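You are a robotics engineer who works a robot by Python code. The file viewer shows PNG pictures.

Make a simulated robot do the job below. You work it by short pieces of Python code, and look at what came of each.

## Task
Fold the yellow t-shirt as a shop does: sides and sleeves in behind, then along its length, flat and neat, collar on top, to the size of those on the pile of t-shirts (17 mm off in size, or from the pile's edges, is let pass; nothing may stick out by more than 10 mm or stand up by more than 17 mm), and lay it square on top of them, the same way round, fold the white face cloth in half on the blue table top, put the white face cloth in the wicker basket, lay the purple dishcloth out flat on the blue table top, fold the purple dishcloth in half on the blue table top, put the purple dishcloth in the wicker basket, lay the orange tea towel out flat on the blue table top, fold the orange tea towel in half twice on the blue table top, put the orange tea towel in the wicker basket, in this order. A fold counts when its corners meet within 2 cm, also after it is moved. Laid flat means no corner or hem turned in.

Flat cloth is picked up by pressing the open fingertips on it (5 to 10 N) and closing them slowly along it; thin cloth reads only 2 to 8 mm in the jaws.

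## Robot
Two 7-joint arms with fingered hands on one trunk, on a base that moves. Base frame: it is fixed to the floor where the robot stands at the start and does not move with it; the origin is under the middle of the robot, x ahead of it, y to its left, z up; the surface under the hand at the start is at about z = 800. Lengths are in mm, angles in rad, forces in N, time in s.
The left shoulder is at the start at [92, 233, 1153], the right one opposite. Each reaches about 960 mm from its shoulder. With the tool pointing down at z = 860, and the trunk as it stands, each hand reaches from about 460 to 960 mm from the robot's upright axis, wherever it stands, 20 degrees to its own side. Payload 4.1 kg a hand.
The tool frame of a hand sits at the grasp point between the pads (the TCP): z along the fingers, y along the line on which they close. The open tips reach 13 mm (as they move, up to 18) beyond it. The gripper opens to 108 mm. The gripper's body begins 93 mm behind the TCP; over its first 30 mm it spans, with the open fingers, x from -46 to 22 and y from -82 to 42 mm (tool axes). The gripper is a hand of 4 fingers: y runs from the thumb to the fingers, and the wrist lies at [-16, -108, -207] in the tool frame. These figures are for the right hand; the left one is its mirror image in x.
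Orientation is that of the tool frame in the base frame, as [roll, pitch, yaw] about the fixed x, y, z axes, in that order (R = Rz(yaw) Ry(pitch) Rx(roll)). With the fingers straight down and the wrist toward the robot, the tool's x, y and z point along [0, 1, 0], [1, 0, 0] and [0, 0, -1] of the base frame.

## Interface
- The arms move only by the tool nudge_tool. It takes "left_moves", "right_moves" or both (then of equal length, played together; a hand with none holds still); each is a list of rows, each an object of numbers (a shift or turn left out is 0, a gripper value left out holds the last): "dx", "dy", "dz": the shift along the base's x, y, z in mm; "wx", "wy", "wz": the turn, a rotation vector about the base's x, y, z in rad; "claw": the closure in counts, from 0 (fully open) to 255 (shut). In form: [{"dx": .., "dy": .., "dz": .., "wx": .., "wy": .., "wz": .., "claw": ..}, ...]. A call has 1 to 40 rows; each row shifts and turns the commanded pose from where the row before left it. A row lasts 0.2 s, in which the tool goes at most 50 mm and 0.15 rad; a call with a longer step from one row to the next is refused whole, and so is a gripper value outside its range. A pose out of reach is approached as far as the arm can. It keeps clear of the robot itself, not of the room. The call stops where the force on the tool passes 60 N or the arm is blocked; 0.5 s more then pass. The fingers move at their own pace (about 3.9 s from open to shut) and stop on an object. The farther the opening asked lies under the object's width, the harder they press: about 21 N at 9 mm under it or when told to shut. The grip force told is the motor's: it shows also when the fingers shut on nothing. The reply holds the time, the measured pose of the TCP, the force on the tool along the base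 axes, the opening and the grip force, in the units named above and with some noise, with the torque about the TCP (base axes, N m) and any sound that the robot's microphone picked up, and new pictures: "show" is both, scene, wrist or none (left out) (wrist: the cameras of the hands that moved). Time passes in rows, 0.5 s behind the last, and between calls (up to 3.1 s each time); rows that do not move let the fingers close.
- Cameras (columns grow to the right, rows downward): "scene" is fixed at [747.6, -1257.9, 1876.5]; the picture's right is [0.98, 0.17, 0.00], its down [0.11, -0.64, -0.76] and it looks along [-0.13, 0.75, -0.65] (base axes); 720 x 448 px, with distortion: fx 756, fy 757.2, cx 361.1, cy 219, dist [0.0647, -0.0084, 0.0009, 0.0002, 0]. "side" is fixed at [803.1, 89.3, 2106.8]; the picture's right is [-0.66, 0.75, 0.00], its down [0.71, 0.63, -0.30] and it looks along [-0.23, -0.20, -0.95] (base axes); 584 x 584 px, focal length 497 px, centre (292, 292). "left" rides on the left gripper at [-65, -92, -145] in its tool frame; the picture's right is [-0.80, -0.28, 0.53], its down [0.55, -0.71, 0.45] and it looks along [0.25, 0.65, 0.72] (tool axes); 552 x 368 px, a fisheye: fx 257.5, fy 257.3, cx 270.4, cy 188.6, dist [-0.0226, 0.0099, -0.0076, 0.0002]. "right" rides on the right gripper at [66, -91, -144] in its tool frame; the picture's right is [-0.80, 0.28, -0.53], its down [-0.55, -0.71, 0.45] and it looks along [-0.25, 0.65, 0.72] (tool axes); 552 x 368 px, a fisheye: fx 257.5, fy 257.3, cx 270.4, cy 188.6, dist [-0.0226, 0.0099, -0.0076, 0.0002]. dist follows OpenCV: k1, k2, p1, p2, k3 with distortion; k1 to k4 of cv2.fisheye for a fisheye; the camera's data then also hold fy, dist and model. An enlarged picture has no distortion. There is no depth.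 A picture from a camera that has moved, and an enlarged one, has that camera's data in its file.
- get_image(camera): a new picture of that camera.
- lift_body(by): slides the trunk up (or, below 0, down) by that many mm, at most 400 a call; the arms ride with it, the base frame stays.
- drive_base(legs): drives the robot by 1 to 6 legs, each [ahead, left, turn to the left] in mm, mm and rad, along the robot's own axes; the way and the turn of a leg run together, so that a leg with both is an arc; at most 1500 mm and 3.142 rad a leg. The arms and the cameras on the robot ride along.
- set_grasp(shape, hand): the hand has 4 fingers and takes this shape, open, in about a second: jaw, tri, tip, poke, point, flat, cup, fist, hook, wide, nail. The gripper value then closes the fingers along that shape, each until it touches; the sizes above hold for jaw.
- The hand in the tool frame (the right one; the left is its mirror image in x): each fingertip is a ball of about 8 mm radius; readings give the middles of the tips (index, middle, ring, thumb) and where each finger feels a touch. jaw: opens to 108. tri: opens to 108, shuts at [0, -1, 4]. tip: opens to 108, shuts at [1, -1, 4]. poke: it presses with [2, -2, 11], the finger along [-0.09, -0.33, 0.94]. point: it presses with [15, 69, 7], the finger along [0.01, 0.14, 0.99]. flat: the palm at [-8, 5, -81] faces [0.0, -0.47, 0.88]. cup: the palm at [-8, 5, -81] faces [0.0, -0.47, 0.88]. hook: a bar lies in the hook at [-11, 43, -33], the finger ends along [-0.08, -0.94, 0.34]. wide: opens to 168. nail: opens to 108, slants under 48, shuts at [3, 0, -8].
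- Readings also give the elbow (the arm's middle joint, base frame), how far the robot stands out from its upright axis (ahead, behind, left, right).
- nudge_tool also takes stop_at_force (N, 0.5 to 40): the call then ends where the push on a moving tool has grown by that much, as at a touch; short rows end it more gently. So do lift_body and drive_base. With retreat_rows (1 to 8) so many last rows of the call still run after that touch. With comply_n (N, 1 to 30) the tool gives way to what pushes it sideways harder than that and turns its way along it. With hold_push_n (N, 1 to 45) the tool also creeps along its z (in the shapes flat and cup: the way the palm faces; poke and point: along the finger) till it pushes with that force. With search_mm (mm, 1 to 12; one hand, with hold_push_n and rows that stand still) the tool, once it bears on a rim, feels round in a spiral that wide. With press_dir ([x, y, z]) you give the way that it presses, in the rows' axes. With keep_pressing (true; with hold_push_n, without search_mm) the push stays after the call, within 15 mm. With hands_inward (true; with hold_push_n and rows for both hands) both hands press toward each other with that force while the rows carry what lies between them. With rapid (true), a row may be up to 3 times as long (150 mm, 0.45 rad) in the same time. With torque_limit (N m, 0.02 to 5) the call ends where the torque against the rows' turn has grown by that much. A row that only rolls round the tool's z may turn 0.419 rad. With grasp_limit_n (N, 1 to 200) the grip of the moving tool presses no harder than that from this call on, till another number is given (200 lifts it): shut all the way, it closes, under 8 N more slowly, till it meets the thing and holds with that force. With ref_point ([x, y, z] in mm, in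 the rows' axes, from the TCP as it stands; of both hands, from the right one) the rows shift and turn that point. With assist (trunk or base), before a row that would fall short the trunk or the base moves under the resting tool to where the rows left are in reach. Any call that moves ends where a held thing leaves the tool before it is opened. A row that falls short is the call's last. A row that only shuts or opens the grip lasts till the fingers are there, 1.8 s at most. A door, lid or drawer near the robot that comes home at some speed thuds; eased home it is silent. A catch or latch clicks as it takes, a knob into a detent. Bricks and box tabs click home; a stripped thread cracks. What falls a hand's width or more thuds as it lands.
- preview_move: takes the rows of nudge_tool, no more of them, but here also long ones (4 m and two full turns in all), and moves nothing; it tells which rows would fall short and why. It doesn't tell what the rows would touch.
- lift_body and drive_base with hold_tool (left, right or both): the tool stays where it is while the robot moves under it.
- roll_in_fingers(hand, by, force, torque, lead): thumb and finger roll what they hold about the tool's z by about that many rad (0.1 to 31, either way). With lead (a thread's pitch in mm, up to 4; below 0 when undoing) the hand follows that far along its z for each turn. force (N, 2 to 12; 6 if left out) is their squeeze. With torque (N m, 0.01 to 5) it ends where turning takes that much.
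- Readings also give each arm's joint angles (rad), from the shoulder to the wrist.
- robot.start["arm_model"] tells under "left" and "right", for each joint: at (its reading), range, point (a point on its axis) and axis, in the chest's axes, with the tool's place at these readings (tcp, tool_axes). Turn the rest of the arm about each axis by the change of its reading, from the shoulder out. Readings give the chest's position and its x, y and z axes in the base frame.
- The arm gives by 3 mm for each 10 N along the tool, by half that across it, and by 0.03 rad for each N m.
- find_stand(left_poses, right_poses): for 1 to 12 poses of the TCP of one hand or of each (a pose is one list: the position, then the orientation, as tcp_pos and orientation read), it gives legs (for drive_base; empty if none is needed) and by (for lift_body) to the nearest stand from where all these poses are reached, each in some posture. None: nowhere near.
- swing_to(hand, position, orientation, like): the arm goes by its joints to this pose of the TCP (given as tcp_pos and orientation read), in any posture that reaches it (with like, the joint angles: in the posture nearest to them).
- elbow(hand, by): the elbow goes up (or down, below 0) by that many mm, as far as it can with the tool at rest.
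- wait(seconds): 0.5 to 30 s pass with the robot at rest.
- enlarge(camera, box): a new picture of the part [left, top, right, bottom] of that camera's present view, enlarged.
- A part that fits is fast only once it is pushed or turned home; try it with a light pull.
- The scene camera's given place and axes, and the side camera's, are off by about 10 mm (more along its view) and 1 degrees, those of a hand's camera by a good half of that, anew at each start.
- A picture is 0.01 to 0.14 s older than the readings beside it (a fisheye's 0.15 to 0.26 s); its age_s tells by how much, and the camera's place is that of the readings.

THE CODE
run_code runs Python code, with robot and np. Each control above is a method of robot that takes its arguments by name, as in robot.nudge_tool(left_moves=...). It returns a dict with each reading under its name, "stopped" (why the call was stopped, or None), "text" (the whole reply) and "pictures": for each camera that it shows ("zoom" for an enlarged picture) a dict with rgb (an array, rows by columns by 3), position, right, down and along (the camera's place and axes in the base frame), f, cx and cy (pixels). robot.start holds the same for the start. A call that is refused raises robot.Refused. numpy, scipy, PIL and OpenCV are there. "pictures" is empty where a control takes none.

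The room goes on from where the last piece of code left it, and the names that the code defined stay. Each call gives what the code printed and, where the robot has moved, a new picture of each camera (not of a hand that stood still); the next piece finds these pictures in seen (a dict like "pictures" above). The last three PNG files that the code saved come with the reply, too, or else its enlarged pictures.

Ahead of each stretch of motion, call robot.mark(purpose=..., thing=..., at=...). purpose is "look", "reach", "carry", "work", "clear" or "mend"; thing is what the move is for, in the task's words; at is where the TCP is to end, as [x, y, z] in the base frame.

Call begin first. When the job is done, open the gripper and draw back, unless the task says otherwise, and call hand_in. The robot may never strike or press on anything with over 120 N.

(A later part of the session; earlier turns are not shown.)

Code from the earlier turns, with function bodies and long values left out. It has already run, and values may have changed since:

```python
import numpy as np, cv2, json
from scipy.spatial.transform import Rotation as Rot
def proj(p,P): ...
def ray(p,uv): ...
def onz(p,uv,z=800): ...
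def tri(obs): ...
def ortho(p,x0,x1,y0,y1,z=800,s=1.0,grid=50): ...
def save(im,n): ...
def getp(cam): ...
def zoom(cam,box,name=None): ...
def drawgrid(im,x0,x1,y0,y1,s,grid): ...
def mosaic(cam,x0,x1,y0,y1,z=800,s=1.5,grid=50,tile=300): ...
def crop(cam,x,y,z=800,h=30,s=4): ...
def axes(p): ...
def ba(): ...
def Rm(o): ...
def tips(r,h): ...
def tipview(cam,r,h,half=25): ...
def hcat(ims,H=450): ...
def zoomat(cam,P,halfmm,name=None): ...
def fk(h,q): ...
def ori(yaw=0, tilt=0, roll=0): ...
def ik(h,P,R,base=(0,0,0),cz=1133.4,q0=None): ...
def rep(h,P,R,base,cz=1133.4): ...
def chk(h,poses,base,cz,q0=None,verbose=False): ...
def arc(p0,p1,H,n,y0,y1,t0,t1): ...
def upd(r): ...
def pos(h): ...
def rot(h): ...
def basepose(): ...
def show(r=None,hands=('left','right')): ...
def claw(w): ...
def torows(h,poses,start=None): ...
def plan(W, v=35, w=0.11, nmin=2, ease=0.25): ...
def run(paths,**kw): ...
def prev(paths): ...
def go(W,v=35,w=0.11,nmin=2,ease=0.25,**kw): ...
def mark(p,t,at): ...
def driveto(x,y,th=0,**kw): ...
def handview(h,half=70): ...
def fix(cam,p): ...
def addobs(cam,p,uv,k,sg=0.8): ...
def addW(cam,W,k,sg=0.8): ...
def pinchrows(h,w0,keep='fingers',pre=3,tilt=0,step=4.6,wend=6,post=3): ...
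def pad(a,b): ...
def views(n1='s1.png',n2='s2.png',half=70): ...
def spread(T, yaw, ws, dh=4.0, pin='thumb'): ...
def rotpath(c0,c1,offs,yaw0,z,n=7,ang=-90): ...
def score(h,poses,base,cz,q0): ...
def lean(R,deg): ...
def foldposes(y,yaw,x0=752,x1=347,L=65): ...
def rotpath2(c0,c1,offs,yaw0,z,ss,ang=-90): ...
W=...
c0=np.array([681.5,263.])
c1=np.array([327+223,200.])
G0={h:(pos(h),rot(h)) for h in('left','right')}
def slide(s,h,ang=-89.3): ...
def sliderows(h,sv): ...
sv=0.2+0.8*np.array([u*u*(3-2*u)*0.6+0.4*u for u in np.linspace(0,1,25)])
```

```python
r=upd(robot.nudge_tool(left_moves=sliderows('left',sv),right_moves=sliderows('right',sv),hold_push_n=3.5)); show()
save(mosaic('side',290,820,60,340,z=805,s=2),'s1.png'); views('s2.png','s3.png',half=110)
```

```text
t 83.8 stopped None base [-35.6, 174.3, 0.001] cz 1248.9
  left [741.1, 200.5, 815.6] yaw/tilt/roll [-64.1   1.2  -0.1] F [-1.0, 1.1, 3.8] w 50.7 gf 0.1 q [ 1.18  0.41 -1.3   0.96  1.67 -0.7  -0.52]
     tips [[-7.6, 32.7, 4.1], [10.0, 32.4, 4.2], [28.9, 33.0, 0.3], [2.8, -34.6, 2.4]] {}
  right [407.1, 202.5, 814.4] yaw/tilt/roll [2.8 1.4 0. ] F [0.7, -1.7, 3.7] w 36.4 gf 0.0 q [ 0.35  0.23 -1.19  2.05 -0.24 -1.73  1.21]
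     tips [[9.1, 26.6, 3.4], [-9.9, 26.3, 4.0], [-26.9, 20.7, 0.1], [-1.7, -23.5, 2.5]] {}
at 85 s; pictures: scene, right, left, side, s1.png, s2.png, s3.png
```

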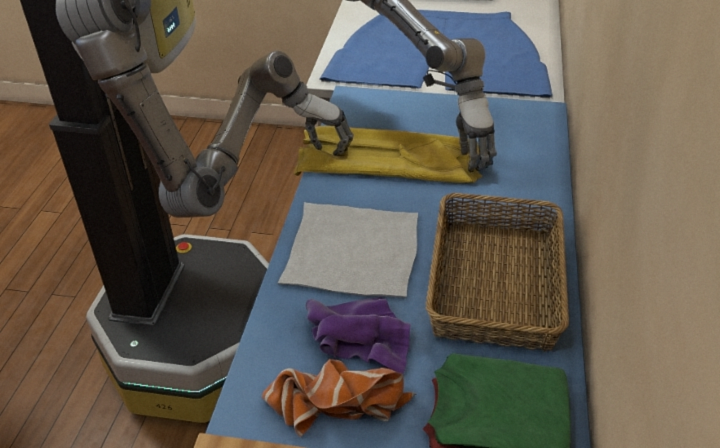

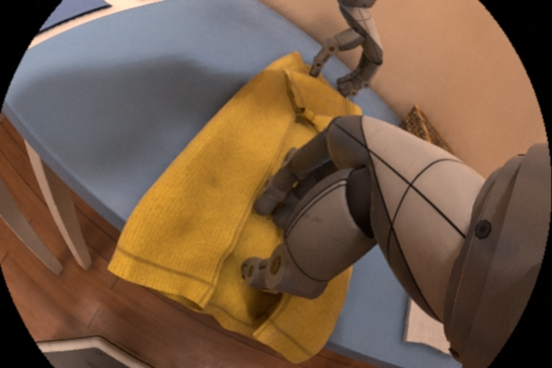

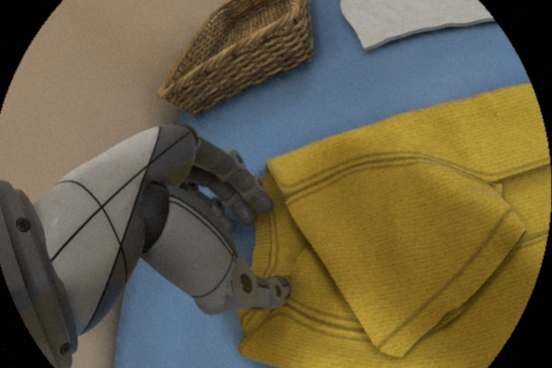

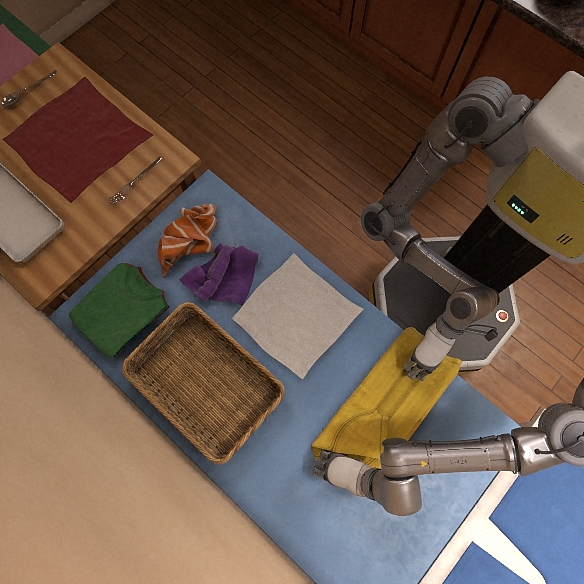

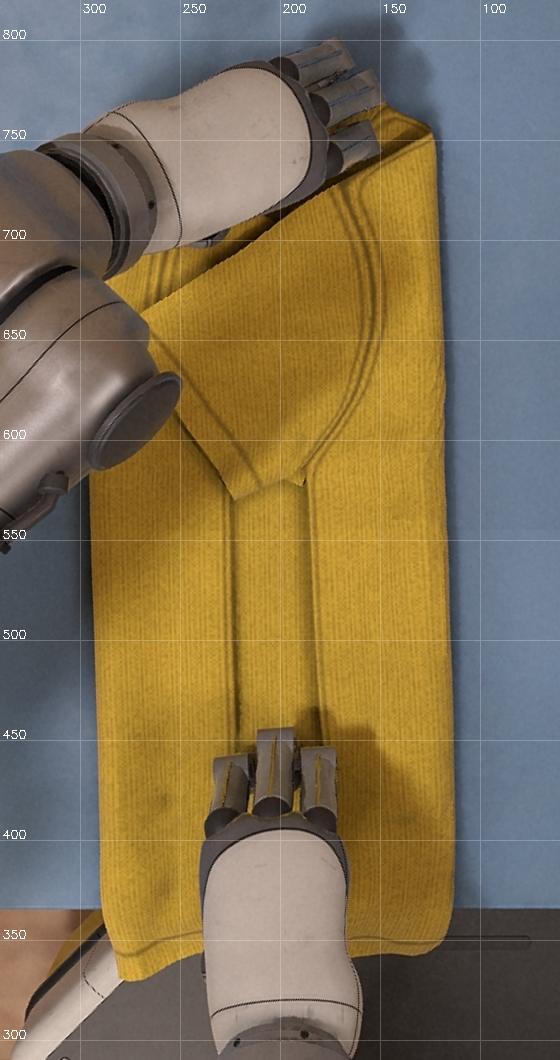

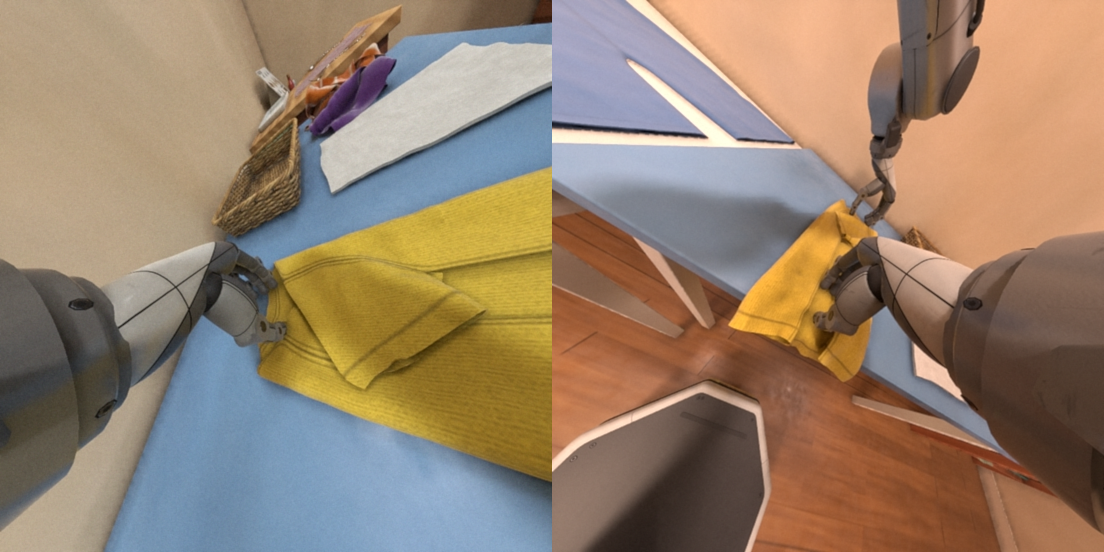

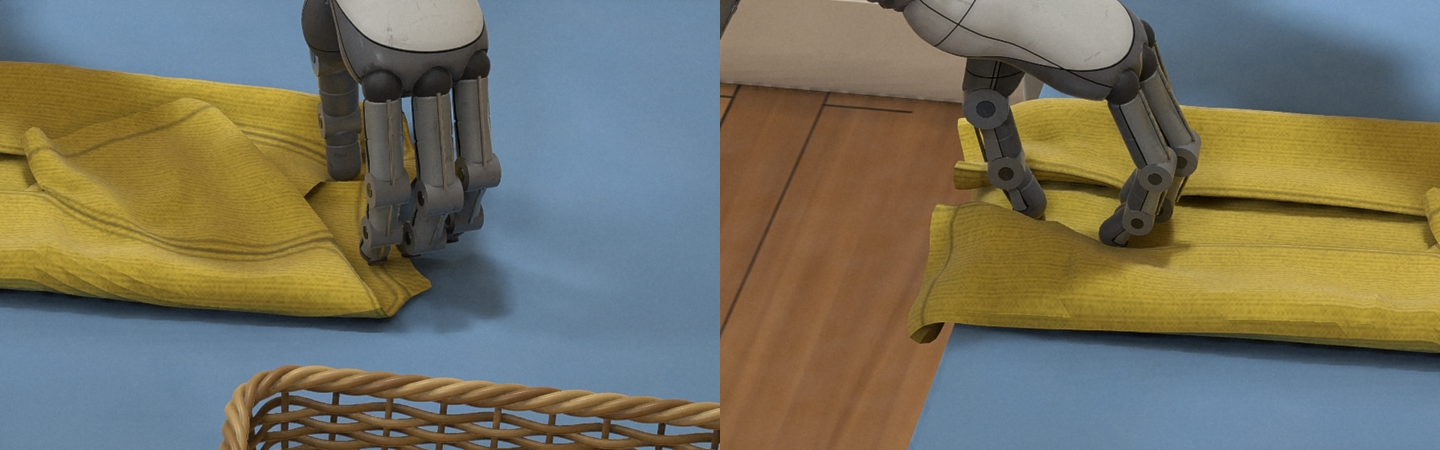

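```python
mark('reach','yellow t-shirt',[722,279,818])
W={'left':[((741,203,845),ori(-62,1),claw(38)),((720,255,885),ori(-42,0)),((700,285,880),ori(-20,0))],
   'right':[((412,200,848),ori(3,1),claw(38)),((560,150,895),ori(12,0)),((700,135,880),ori(20,0))]}
p=plan(W,v=35,w=0.12); prev(p); r=run(p); show()
save(np.hstack([mosaic('left',640,800,100,320,z=806,s=3,grid=20),mosaic('right',640,800,100,320,z=806,s=3,grid=20)]),'s1.png')
save(np.hstack([mosaic('side',290,820,60,340,z=805,s=2),mosaic('scene',290,820,60,340,z=805,s=2)]),'s2.png')
```

```text
rows 13 every row is in reach
left fingertips at the last pose, as now bent (base frame): [[727.0, 266.0, 875.0], [733.0, 283.0, 875.0], [740.0, 299.0, 879.0], [669.0, 299.0, 876.0]]
right fingertips at the last pose, as now bent (base frame): [[721.0, 153.0, 874.0], [727.0, 135.0, 874.0], [728.0, 117.0, 878.0], [677.0, 125.0, 875.0]]
t 87.8 stopped None base [-35.6, 174.3, 0.001] cz 1248.3
  left [699.2, 284.6, 878.9] yaw/tilt/roll [-20.1   0.1   0.2] F [-0.2, -1.1, 0.5] w 38.1 gf 0.0 q [ 1.08  0.74 -1.34  1.63  0.7  -0.91  1.02]
     tips [[-9.4, 26.6, 3.9], [10.9, 27.2, 4.0], [26.2, 27.1, 0.1], [2.3, -26.8, 2.2]] {}
  right [699.5, 135.1, 878.1] yaw/tilt/roll [19.7 -0.1  0.1] F [-0.3, -1.4, 0.2] w 38.8 gf 0.0 q [ 0.8   0.35 -0.78  1.51  0.45 -1.26  0.63]
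     tips [[8.3, 26.7, 3.7], [-9.1, 26.5, 4.3], [-27.4, 26.3, 1.4], [-1.8, -27.0, 2.8]] {}
at 88 s; pictures: scene, right, left, side, s1.png, s2.png
```

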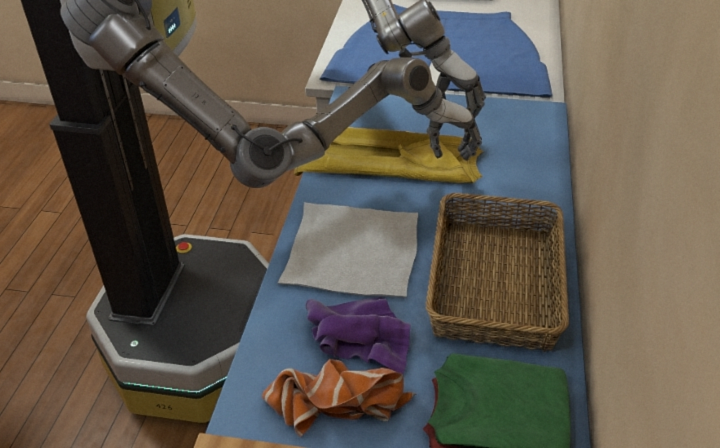

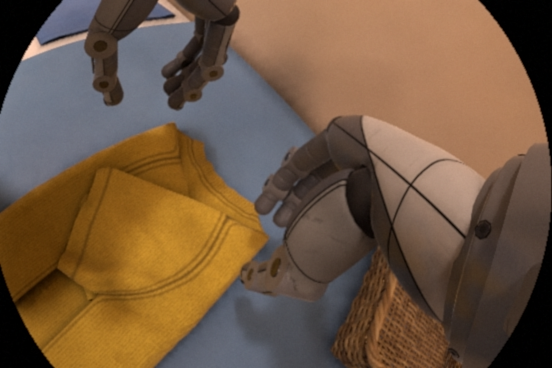

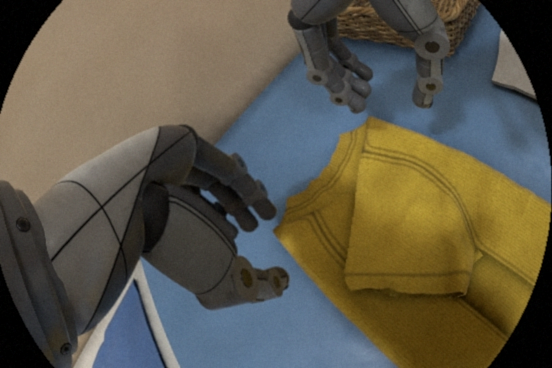

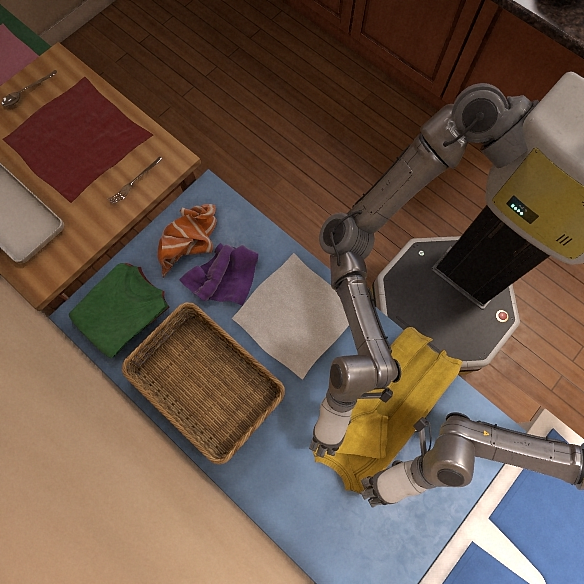

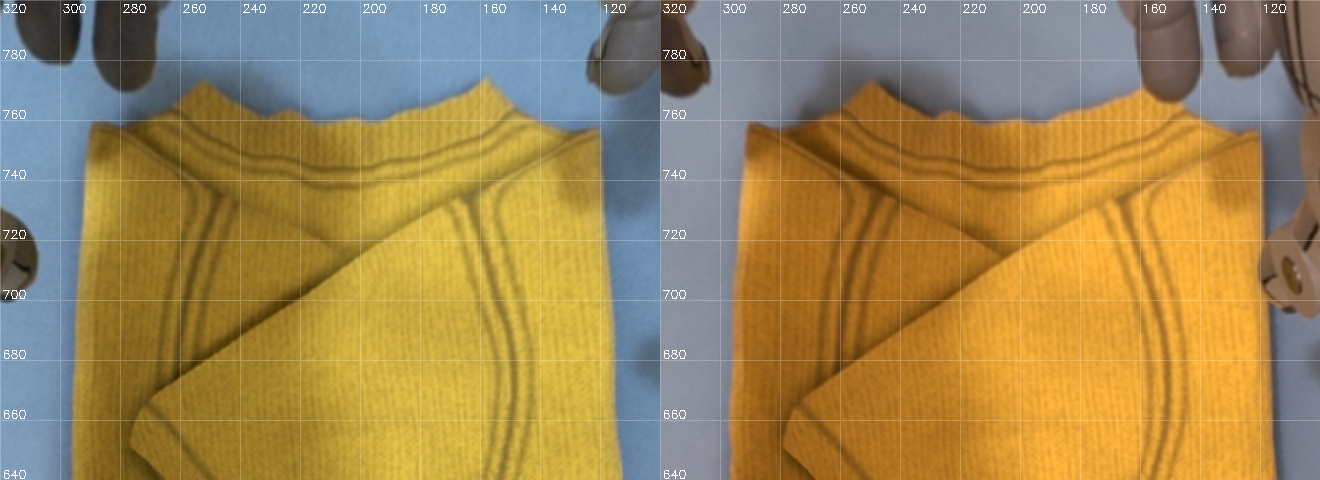

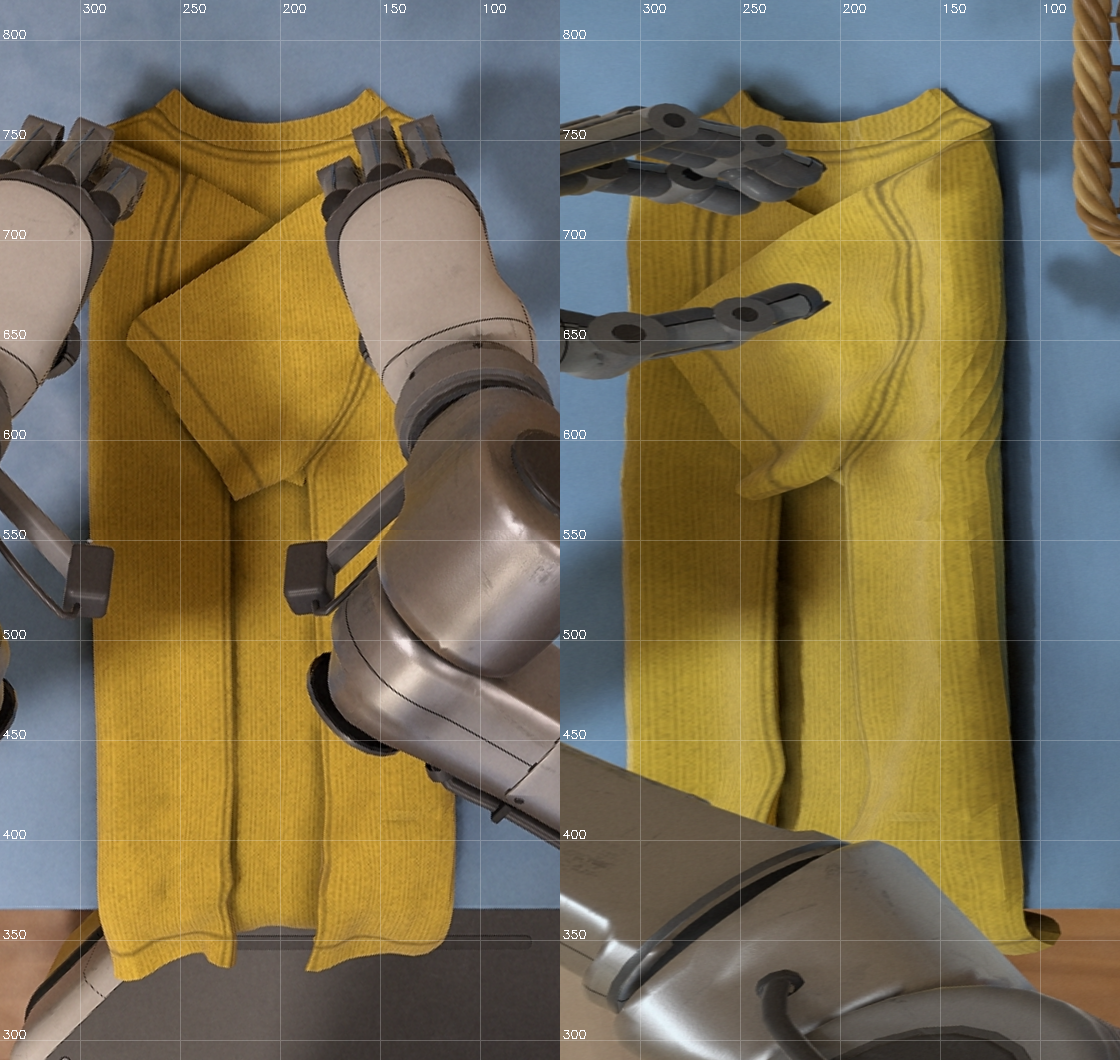

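```python
def pinch2(h,w0,keep,pre=5,step=4.6,post=3,extra=10):
    rows=pinchrows(h,w0,keep=keep,pre=pre,wend=8,step=step,post=post)
    y=rot(h)[:,1].copy(); y[2]=0; y/=np.linalg.norm(y)
    if keep=='thumb':
        k=len(rows)-post-2
        for r in rows[k:k+3]: r['dx']=r.get('dx',0)-float(y[0]*extra/3); r['dy']=r.get('dy',0)-float(y[1]*extra/3)
    return rows
mark('reach','yellow t-shirt',[727,272,818])
r=go({'left':[((722,274,848),ori(-18,-1)),((727,272,825),ori(-18,-2))],'right':[((722,137,848),ori(18,-1)),((726.5,138,825),ori(18,-2))]},v=15)
r=upd(robot.nudge_tool(left_moves=[{'dz':0}]*6,right_moves=[{'dz':0}]*6,hold_push_n=7)); show()
a=np.hstack([handview('left',55),handview('right',55)])
L,R_=pad(pinch2('left',38,'thumb',pre=2),pinch2('right',38,'thumb',pre=2))
r=upd(robot.nudge_tool(left_moves=L,right_moves=R_,hold_push_n=7)); show()
save(a,'s3.png'); views(half=75)
```

```text
t 91.0 stopped None base [-35.6, 174.3, 0.001] cz 1248.2
  left [727.4, 272.1, 814.8] yaw/tilt/roll [-18.2  -1.5  -0.2] F [-1.3, 1.8, 6.7] w 39.8 gf 0.0 q [ 1.06  0.59 -1.38  1.36  0.71 -0.8   0.97]
     tips [[-7.9, 26.4, 4.2], [10.9, 27.2, 4.0], [26.2, 27.1, 0.1], [1.0, -28.6, 3.2]] {}
  right [726.7, 138.5, 815.5] yaw/tilt/roll [18.2 -1.3 -0. ] F [-0.1, 0.6, 7.8] w 38.1 gf 0.0 q [ 0.82  0.27 -0.81  1.24  0.43 -1.09  0.6 ]
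     tips [[8.6, 25.9, 4.5], [-9.1, 26.5, 4.3], [-27.4, 26.3, 1.4], [-1.8, -28.1, 2.7]] {}
t 94.1 stopped None base [-35.6, 174.3, 0.001] cz 1248.2
  left [703.8, 277.8, 813.9] yaw/tilt/roll [-18.3  -1.3  -0.3] F [1.1, -1.2, 7.5] w 10.5 gf 20.9 q [ 1.02  0.64 -1.37  1.46  0.65 -0.84  1.02]
     tips [[-8.3, 13.0, 4.4], [10.2, 12.8, 3.1], [26.5, 8.0, 1.8], [-2.4, -2.5, 0.3]] {}
  right [703.7, 131.9, 815.0] yaw/tilt/roll [18.2 -1.2  0.1] F [3.4, 1.7, 8.7] w 6.8 gf 21.6 q [ 0.76  0.3  -0.8   1.35  0.4  -1.13  0.62]
     tips [[9.4, 11.6, 5.6], [-10.0, 11.9, 4.6], [-26.7, 7.7, 0.5], [1.5, -4.9, -0.4]] {}
at 94 s; pictures: scene, right, left, side, s3.png, s1.png, s2.png
```

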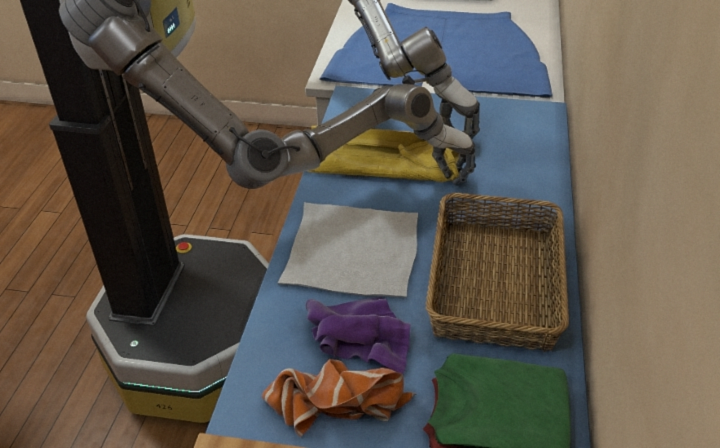

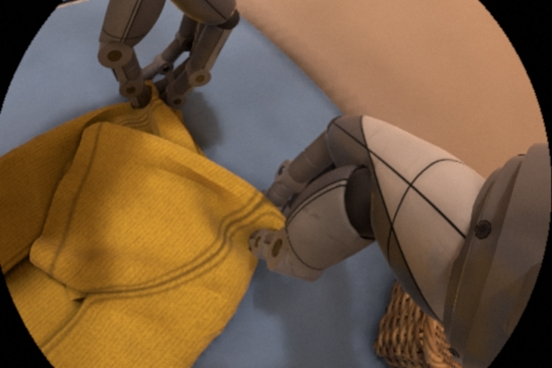

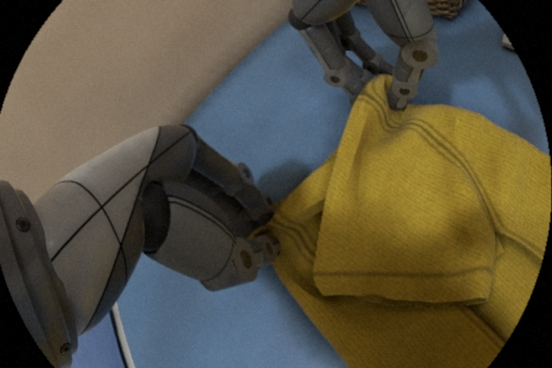

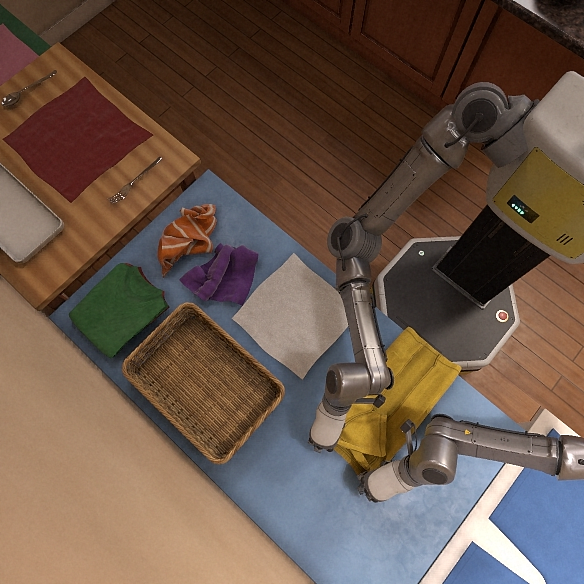

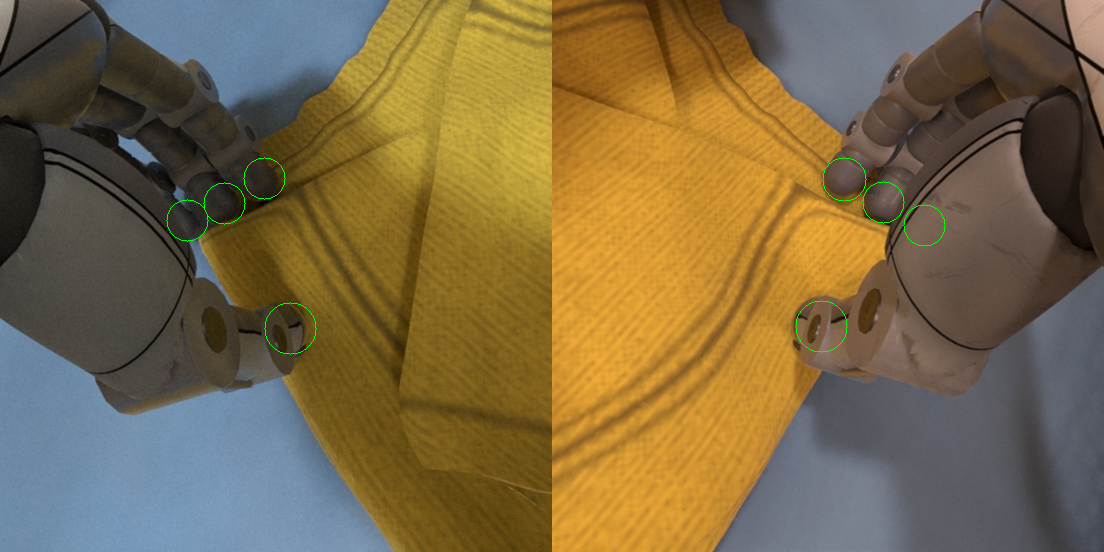

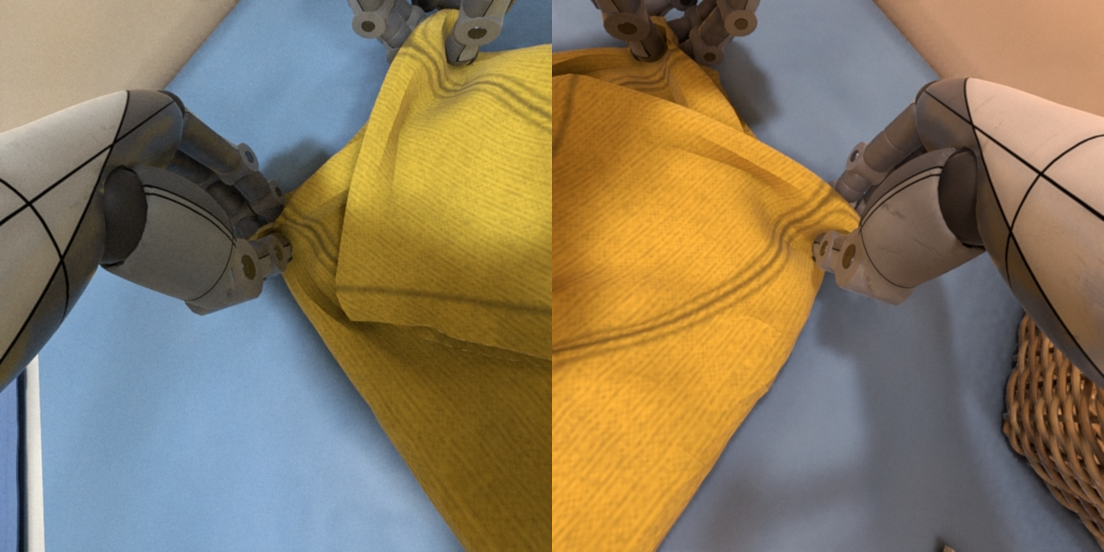

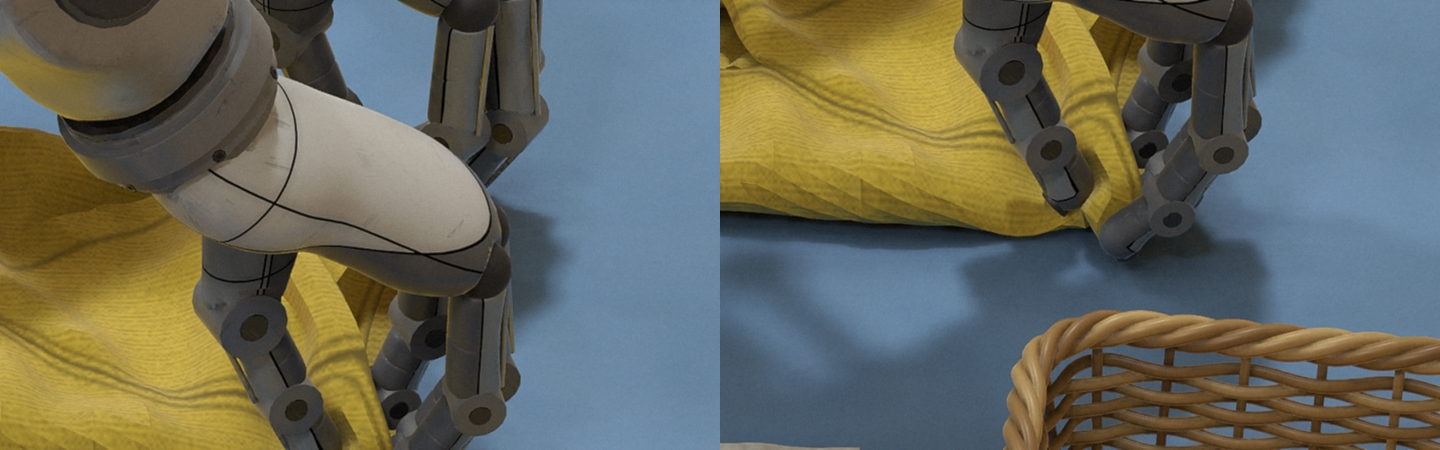

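```python
mark('work','yellow t-shirt',[385,275,838])
pts=[(686,848,3),(622,916,14),(541,968,30),(470,928,44),(420,876,54),(392,842,60)]
W={'left':[((x,277-3*i/5,z),lean(ori(-18),l)) for i,(x,z,l) in enumerate(pts)],'right':[((x,132-3*i/5,z),lean(ori(18),l)) for i,(x,z,l) in enumerate(pts)]}
p=plan(W,v=24,w=0.09); prev(p)
```

```text
rows 24 every row is in reach
left fingertips at the last pose, as now bent (base frame): [[398.0, 262.0, 843.0], [402.0, 280.0, 849.0], [399.0, 299.0, 850.0], [389.0, 275.0, 834.0]]
right fingertips at the last pose, as now bent (base frame): [[398.0, 139.0, 842.0], [401.0, 121.0, 849.0], [398.0, 103.0, 850.0], [389.0, 128.0, 834.0]]
at 94 s; pictures: scene, side
```

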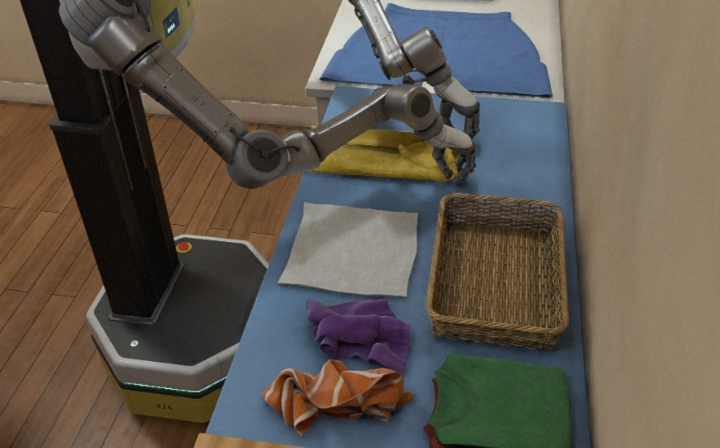

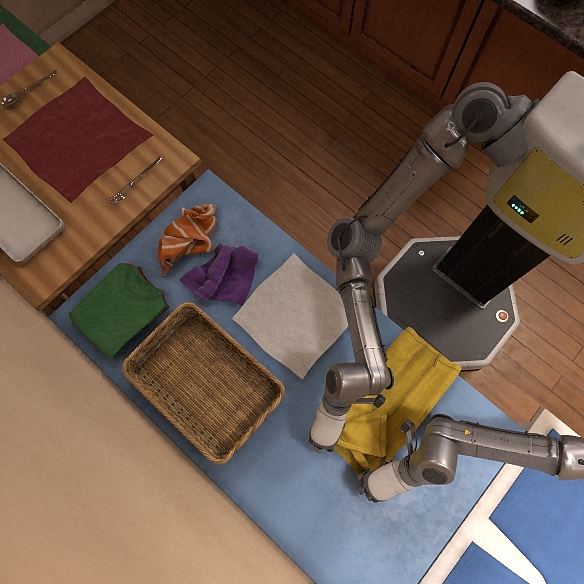

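```python
a=mosaic('side',290,640,60,340,z=805,s=2)
n=len(p['left']); k=[i for i,q in enumerate(p['left']) if q[0][0]<525][0]+1
r=run({h:v[:k] for h,v in p.items()}); show()
save(np.hstack([a,mosaic('side',290,640,60,340,z=805,s=2)]),'s3.png')
save(np.hstack([zoomat('left',(540,205,860),170)['rgb'],zoomat('right',(540,205,860),170)['rgb']]),'s1.png'); zoomat('scene',(500,200,870),150,'s2.png')
```

```text
t 97.9 stopped None base [-35.6, 174.3, 0.001] cz 1247.9
  left [513.9, 277.5, 954.7] yaw/tilt/roll [-21.6  32.8  12.3] F [0.9, 0.2, 0.1] w 4.1 gf 20.9 q [ 0.7   0.86 -1.4   2.3  -0.45 -1.38  1.4 ]
     tips [[-9.0, 12.2, 5.1], [10.3, 10.6, 3.9], [26.8, 4.0, 1.4], [-1.9, -1.9, -0.4]] {}
  right [513.9, 129.3, 956.1] yaw/tilt/roll [ 21.3  32.5 -12.5] F [-0.1, 1.8, -0.5] w 5.4 gf 20.5 q [ 0.36  0.44 -1.01  2.22 -0.51 -1.33  0.86]
     tips [[9.4, 11.6, 5.6], [-9.2, 11.6, 4.1], [-27.2, 4.3, 0.0], [1.8, -2.9, 0.6]] {}
at 99 s; pictures: scene, right, left, side, s3.png, s1.png, s2.png
```

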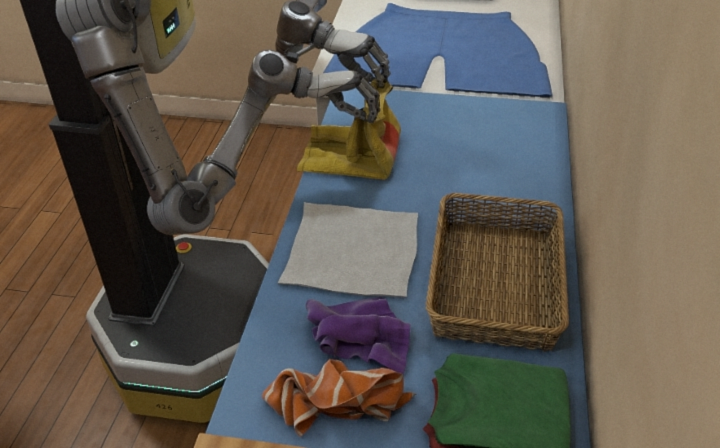

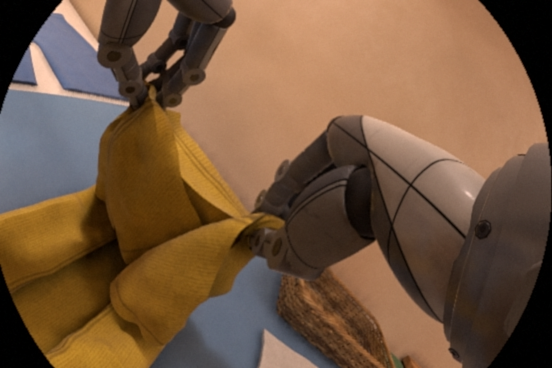

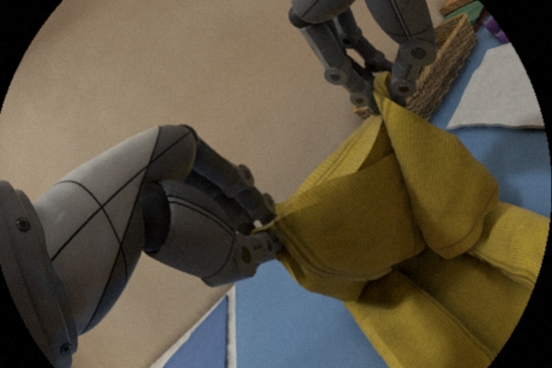

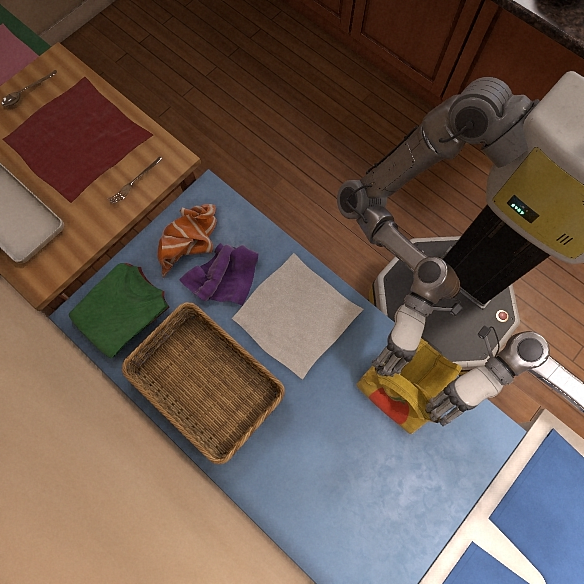

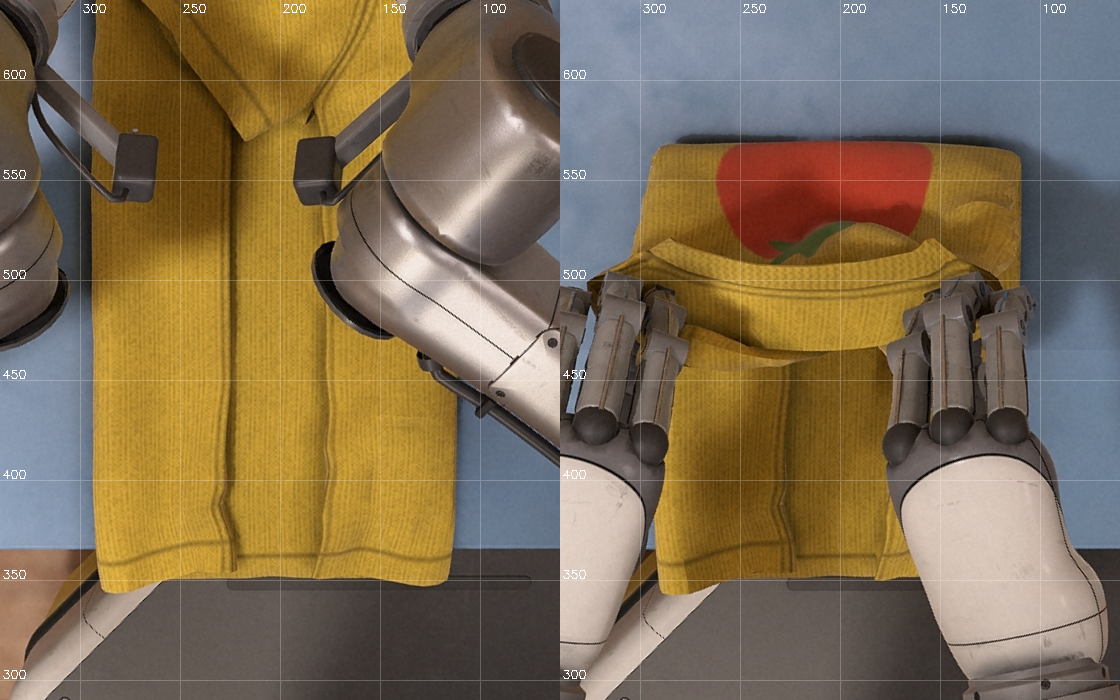

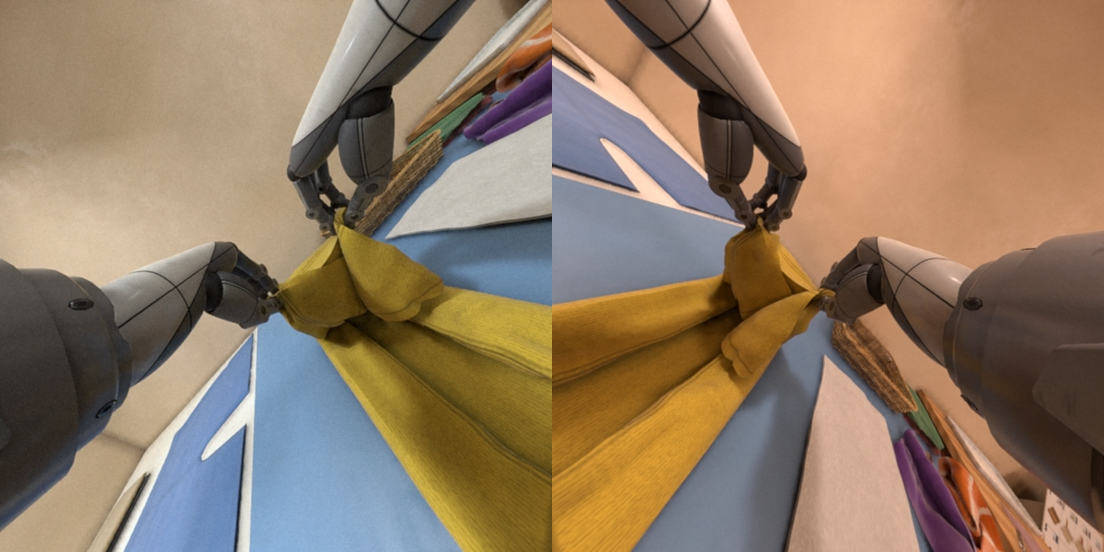

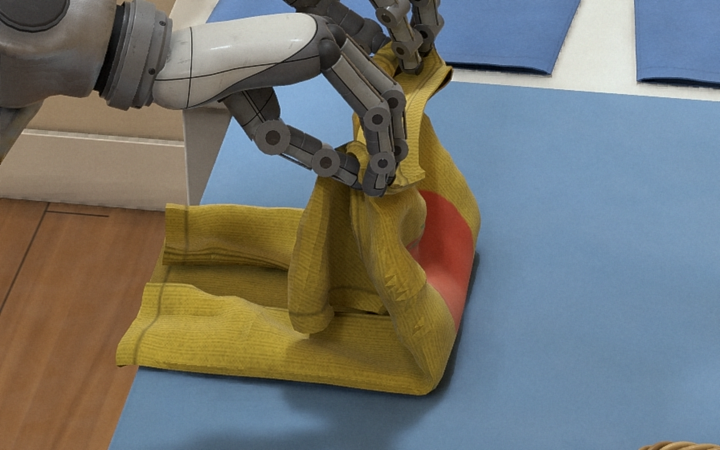

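```python
zl=zoomat('left',(490,170,860),90); zr=zoomat('right',(490,170,860),90); zs=zoomat('scene',(490,170,860),90)
def gridmark(p,pts,col=(0,255,0)):
    im=p['rgb'].copy()
    for P,t in pts:
        uv=proj(p,P); cv2.circle(im,(int(uv[0]),int(uv[1])),3,col,1); cv2.putText(im,t,(int(uv[0])+4,int(uv[1])),0,0.35,col,1)
    return im
save(np.hstack([zl['rgb'],zr['rgb']]),'s1.png'); save(zs['rgb'],'s2.png')
```

```text
at 100 s; pictures: s1.png, s2.png
```

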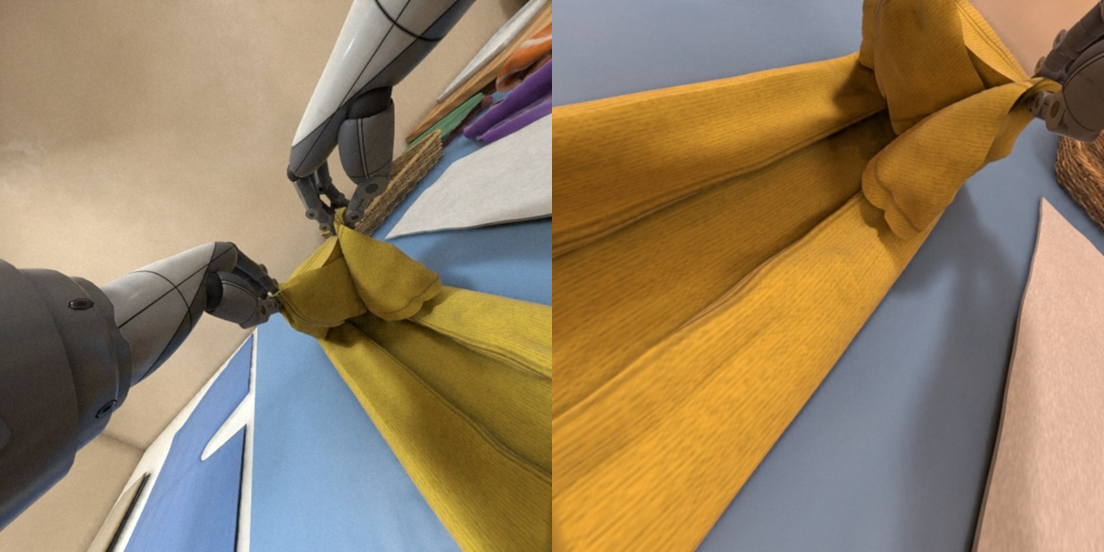

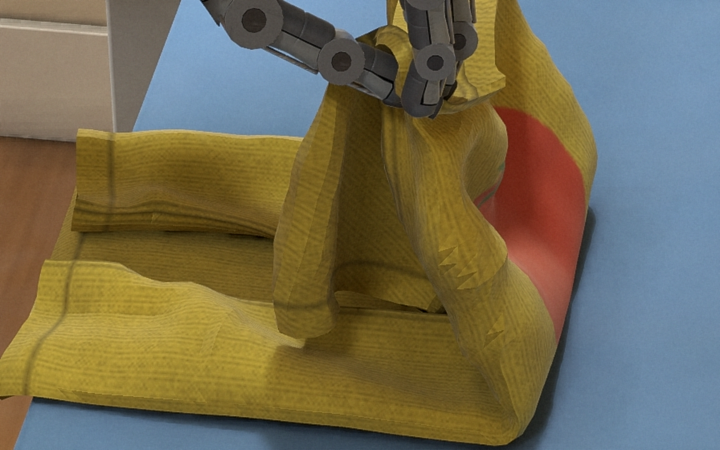

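```python
print(tri([(zl,(442,287)),(zr,(352,238)),(zs,(303,340))]))
print(tri([(zl,(442,287)),(zs,(303,340))]),tri([(zl,(442,287)),(zr,(352,238))]))
print(tri([(zl,(400,320)),(zr,(312,185))]),tri([(zl,(400,320)),(zs,(276,240))]))
zoomat('left',(470,150,845),50,'s1.png')
```

```text
(array([469.27711778, 127.02296097, 829.41555164]), [np.float64(2.546491224134845), np.float64(2.2284410540263413), np.float64(4.592351934701603)])
(array([470.22746757, 127.00008865, 830.22978042]), [np.float64(3.526625616438274), np.float64(3.526625616438361)]) (array([465.34125899, 127.18844752, 831.6341867 ]), [np.float64(0.13522233947339374), np.float64(0.1352223394733421)])
(array([494.38064335, 175.44475225, 799.22784364]), [np.float64(1.733234138695684), np.float64(1.7332341386954933)]) (array([457.85826987, 186.17925114, 842.63650708]), [np.float64(6.947893569988337), np.float64(6.947893569988211)])
at 100 s; pictures: s1.png
```

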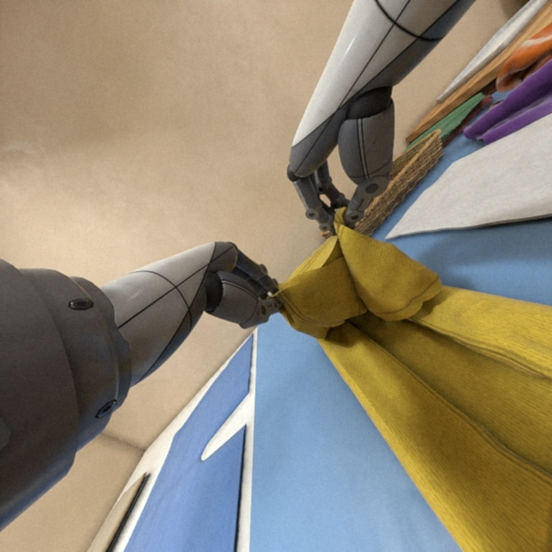

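```python
mark('mend','yellow t-shirt',[555,287,932])
def both(pts,yl,yr,yaw=18):
    return {'left':[((x,yl+dy,z),lean(ori(-yaw),l)) for x,dy,z,l in pts],'right':[((x,yr+dy,z),lean(ori(yaw),l)) for x,dy,z,l in pts]}
r=go(both([(548,8,962,28),(566,13,950,24),(562,13,930,24)],276,130),v=12); show()
save(np.hstack([zoomat('left',(540,205,860),170)['rgb'],zoomat('right',(520,170,850),110)['rgb']]),'s1.png'); zoomat('scene',(510,170,860),100,'s2.png')
```

```text
t 102.5 stopped None base [-35.6, 174.3, 0.001] cz 1247.6
  left [561.5, 289.3, 930.9] yaw/tilt/roll [-19.5  22.8   7.6] F [0.3, -0.6, 0.5] w 4.1 gf 21.0 q [ 0.77  0.89 -1.32  2.2  -0.13 -1.23  1.37]
     tips [[-9.0, 12.2, 5.1], [10.3, 10.6, 3.9], [26.8, 4.0, 1.4], [-1.9, -1.9, -0.4]] {}
  right [561.2, 143.3, 930.0] yaw/tilt/roll [19.7 22.9 -7.6] F [0.6, 1.3, 1.0] w 5.1 gf 21.0 q [ 0.47  0.4  -0.92  2.09 -0.22 -1.35  0.83]
     tips [[9.4, 11.6, 5.6], [-9.0, 11.7, 3.5], [-27.0, 4.5, 1.5], [2.1, -4.0, -0.2]] {}
at 103 s; pictures: scene, right, left, side, s1.png, s2.png
```

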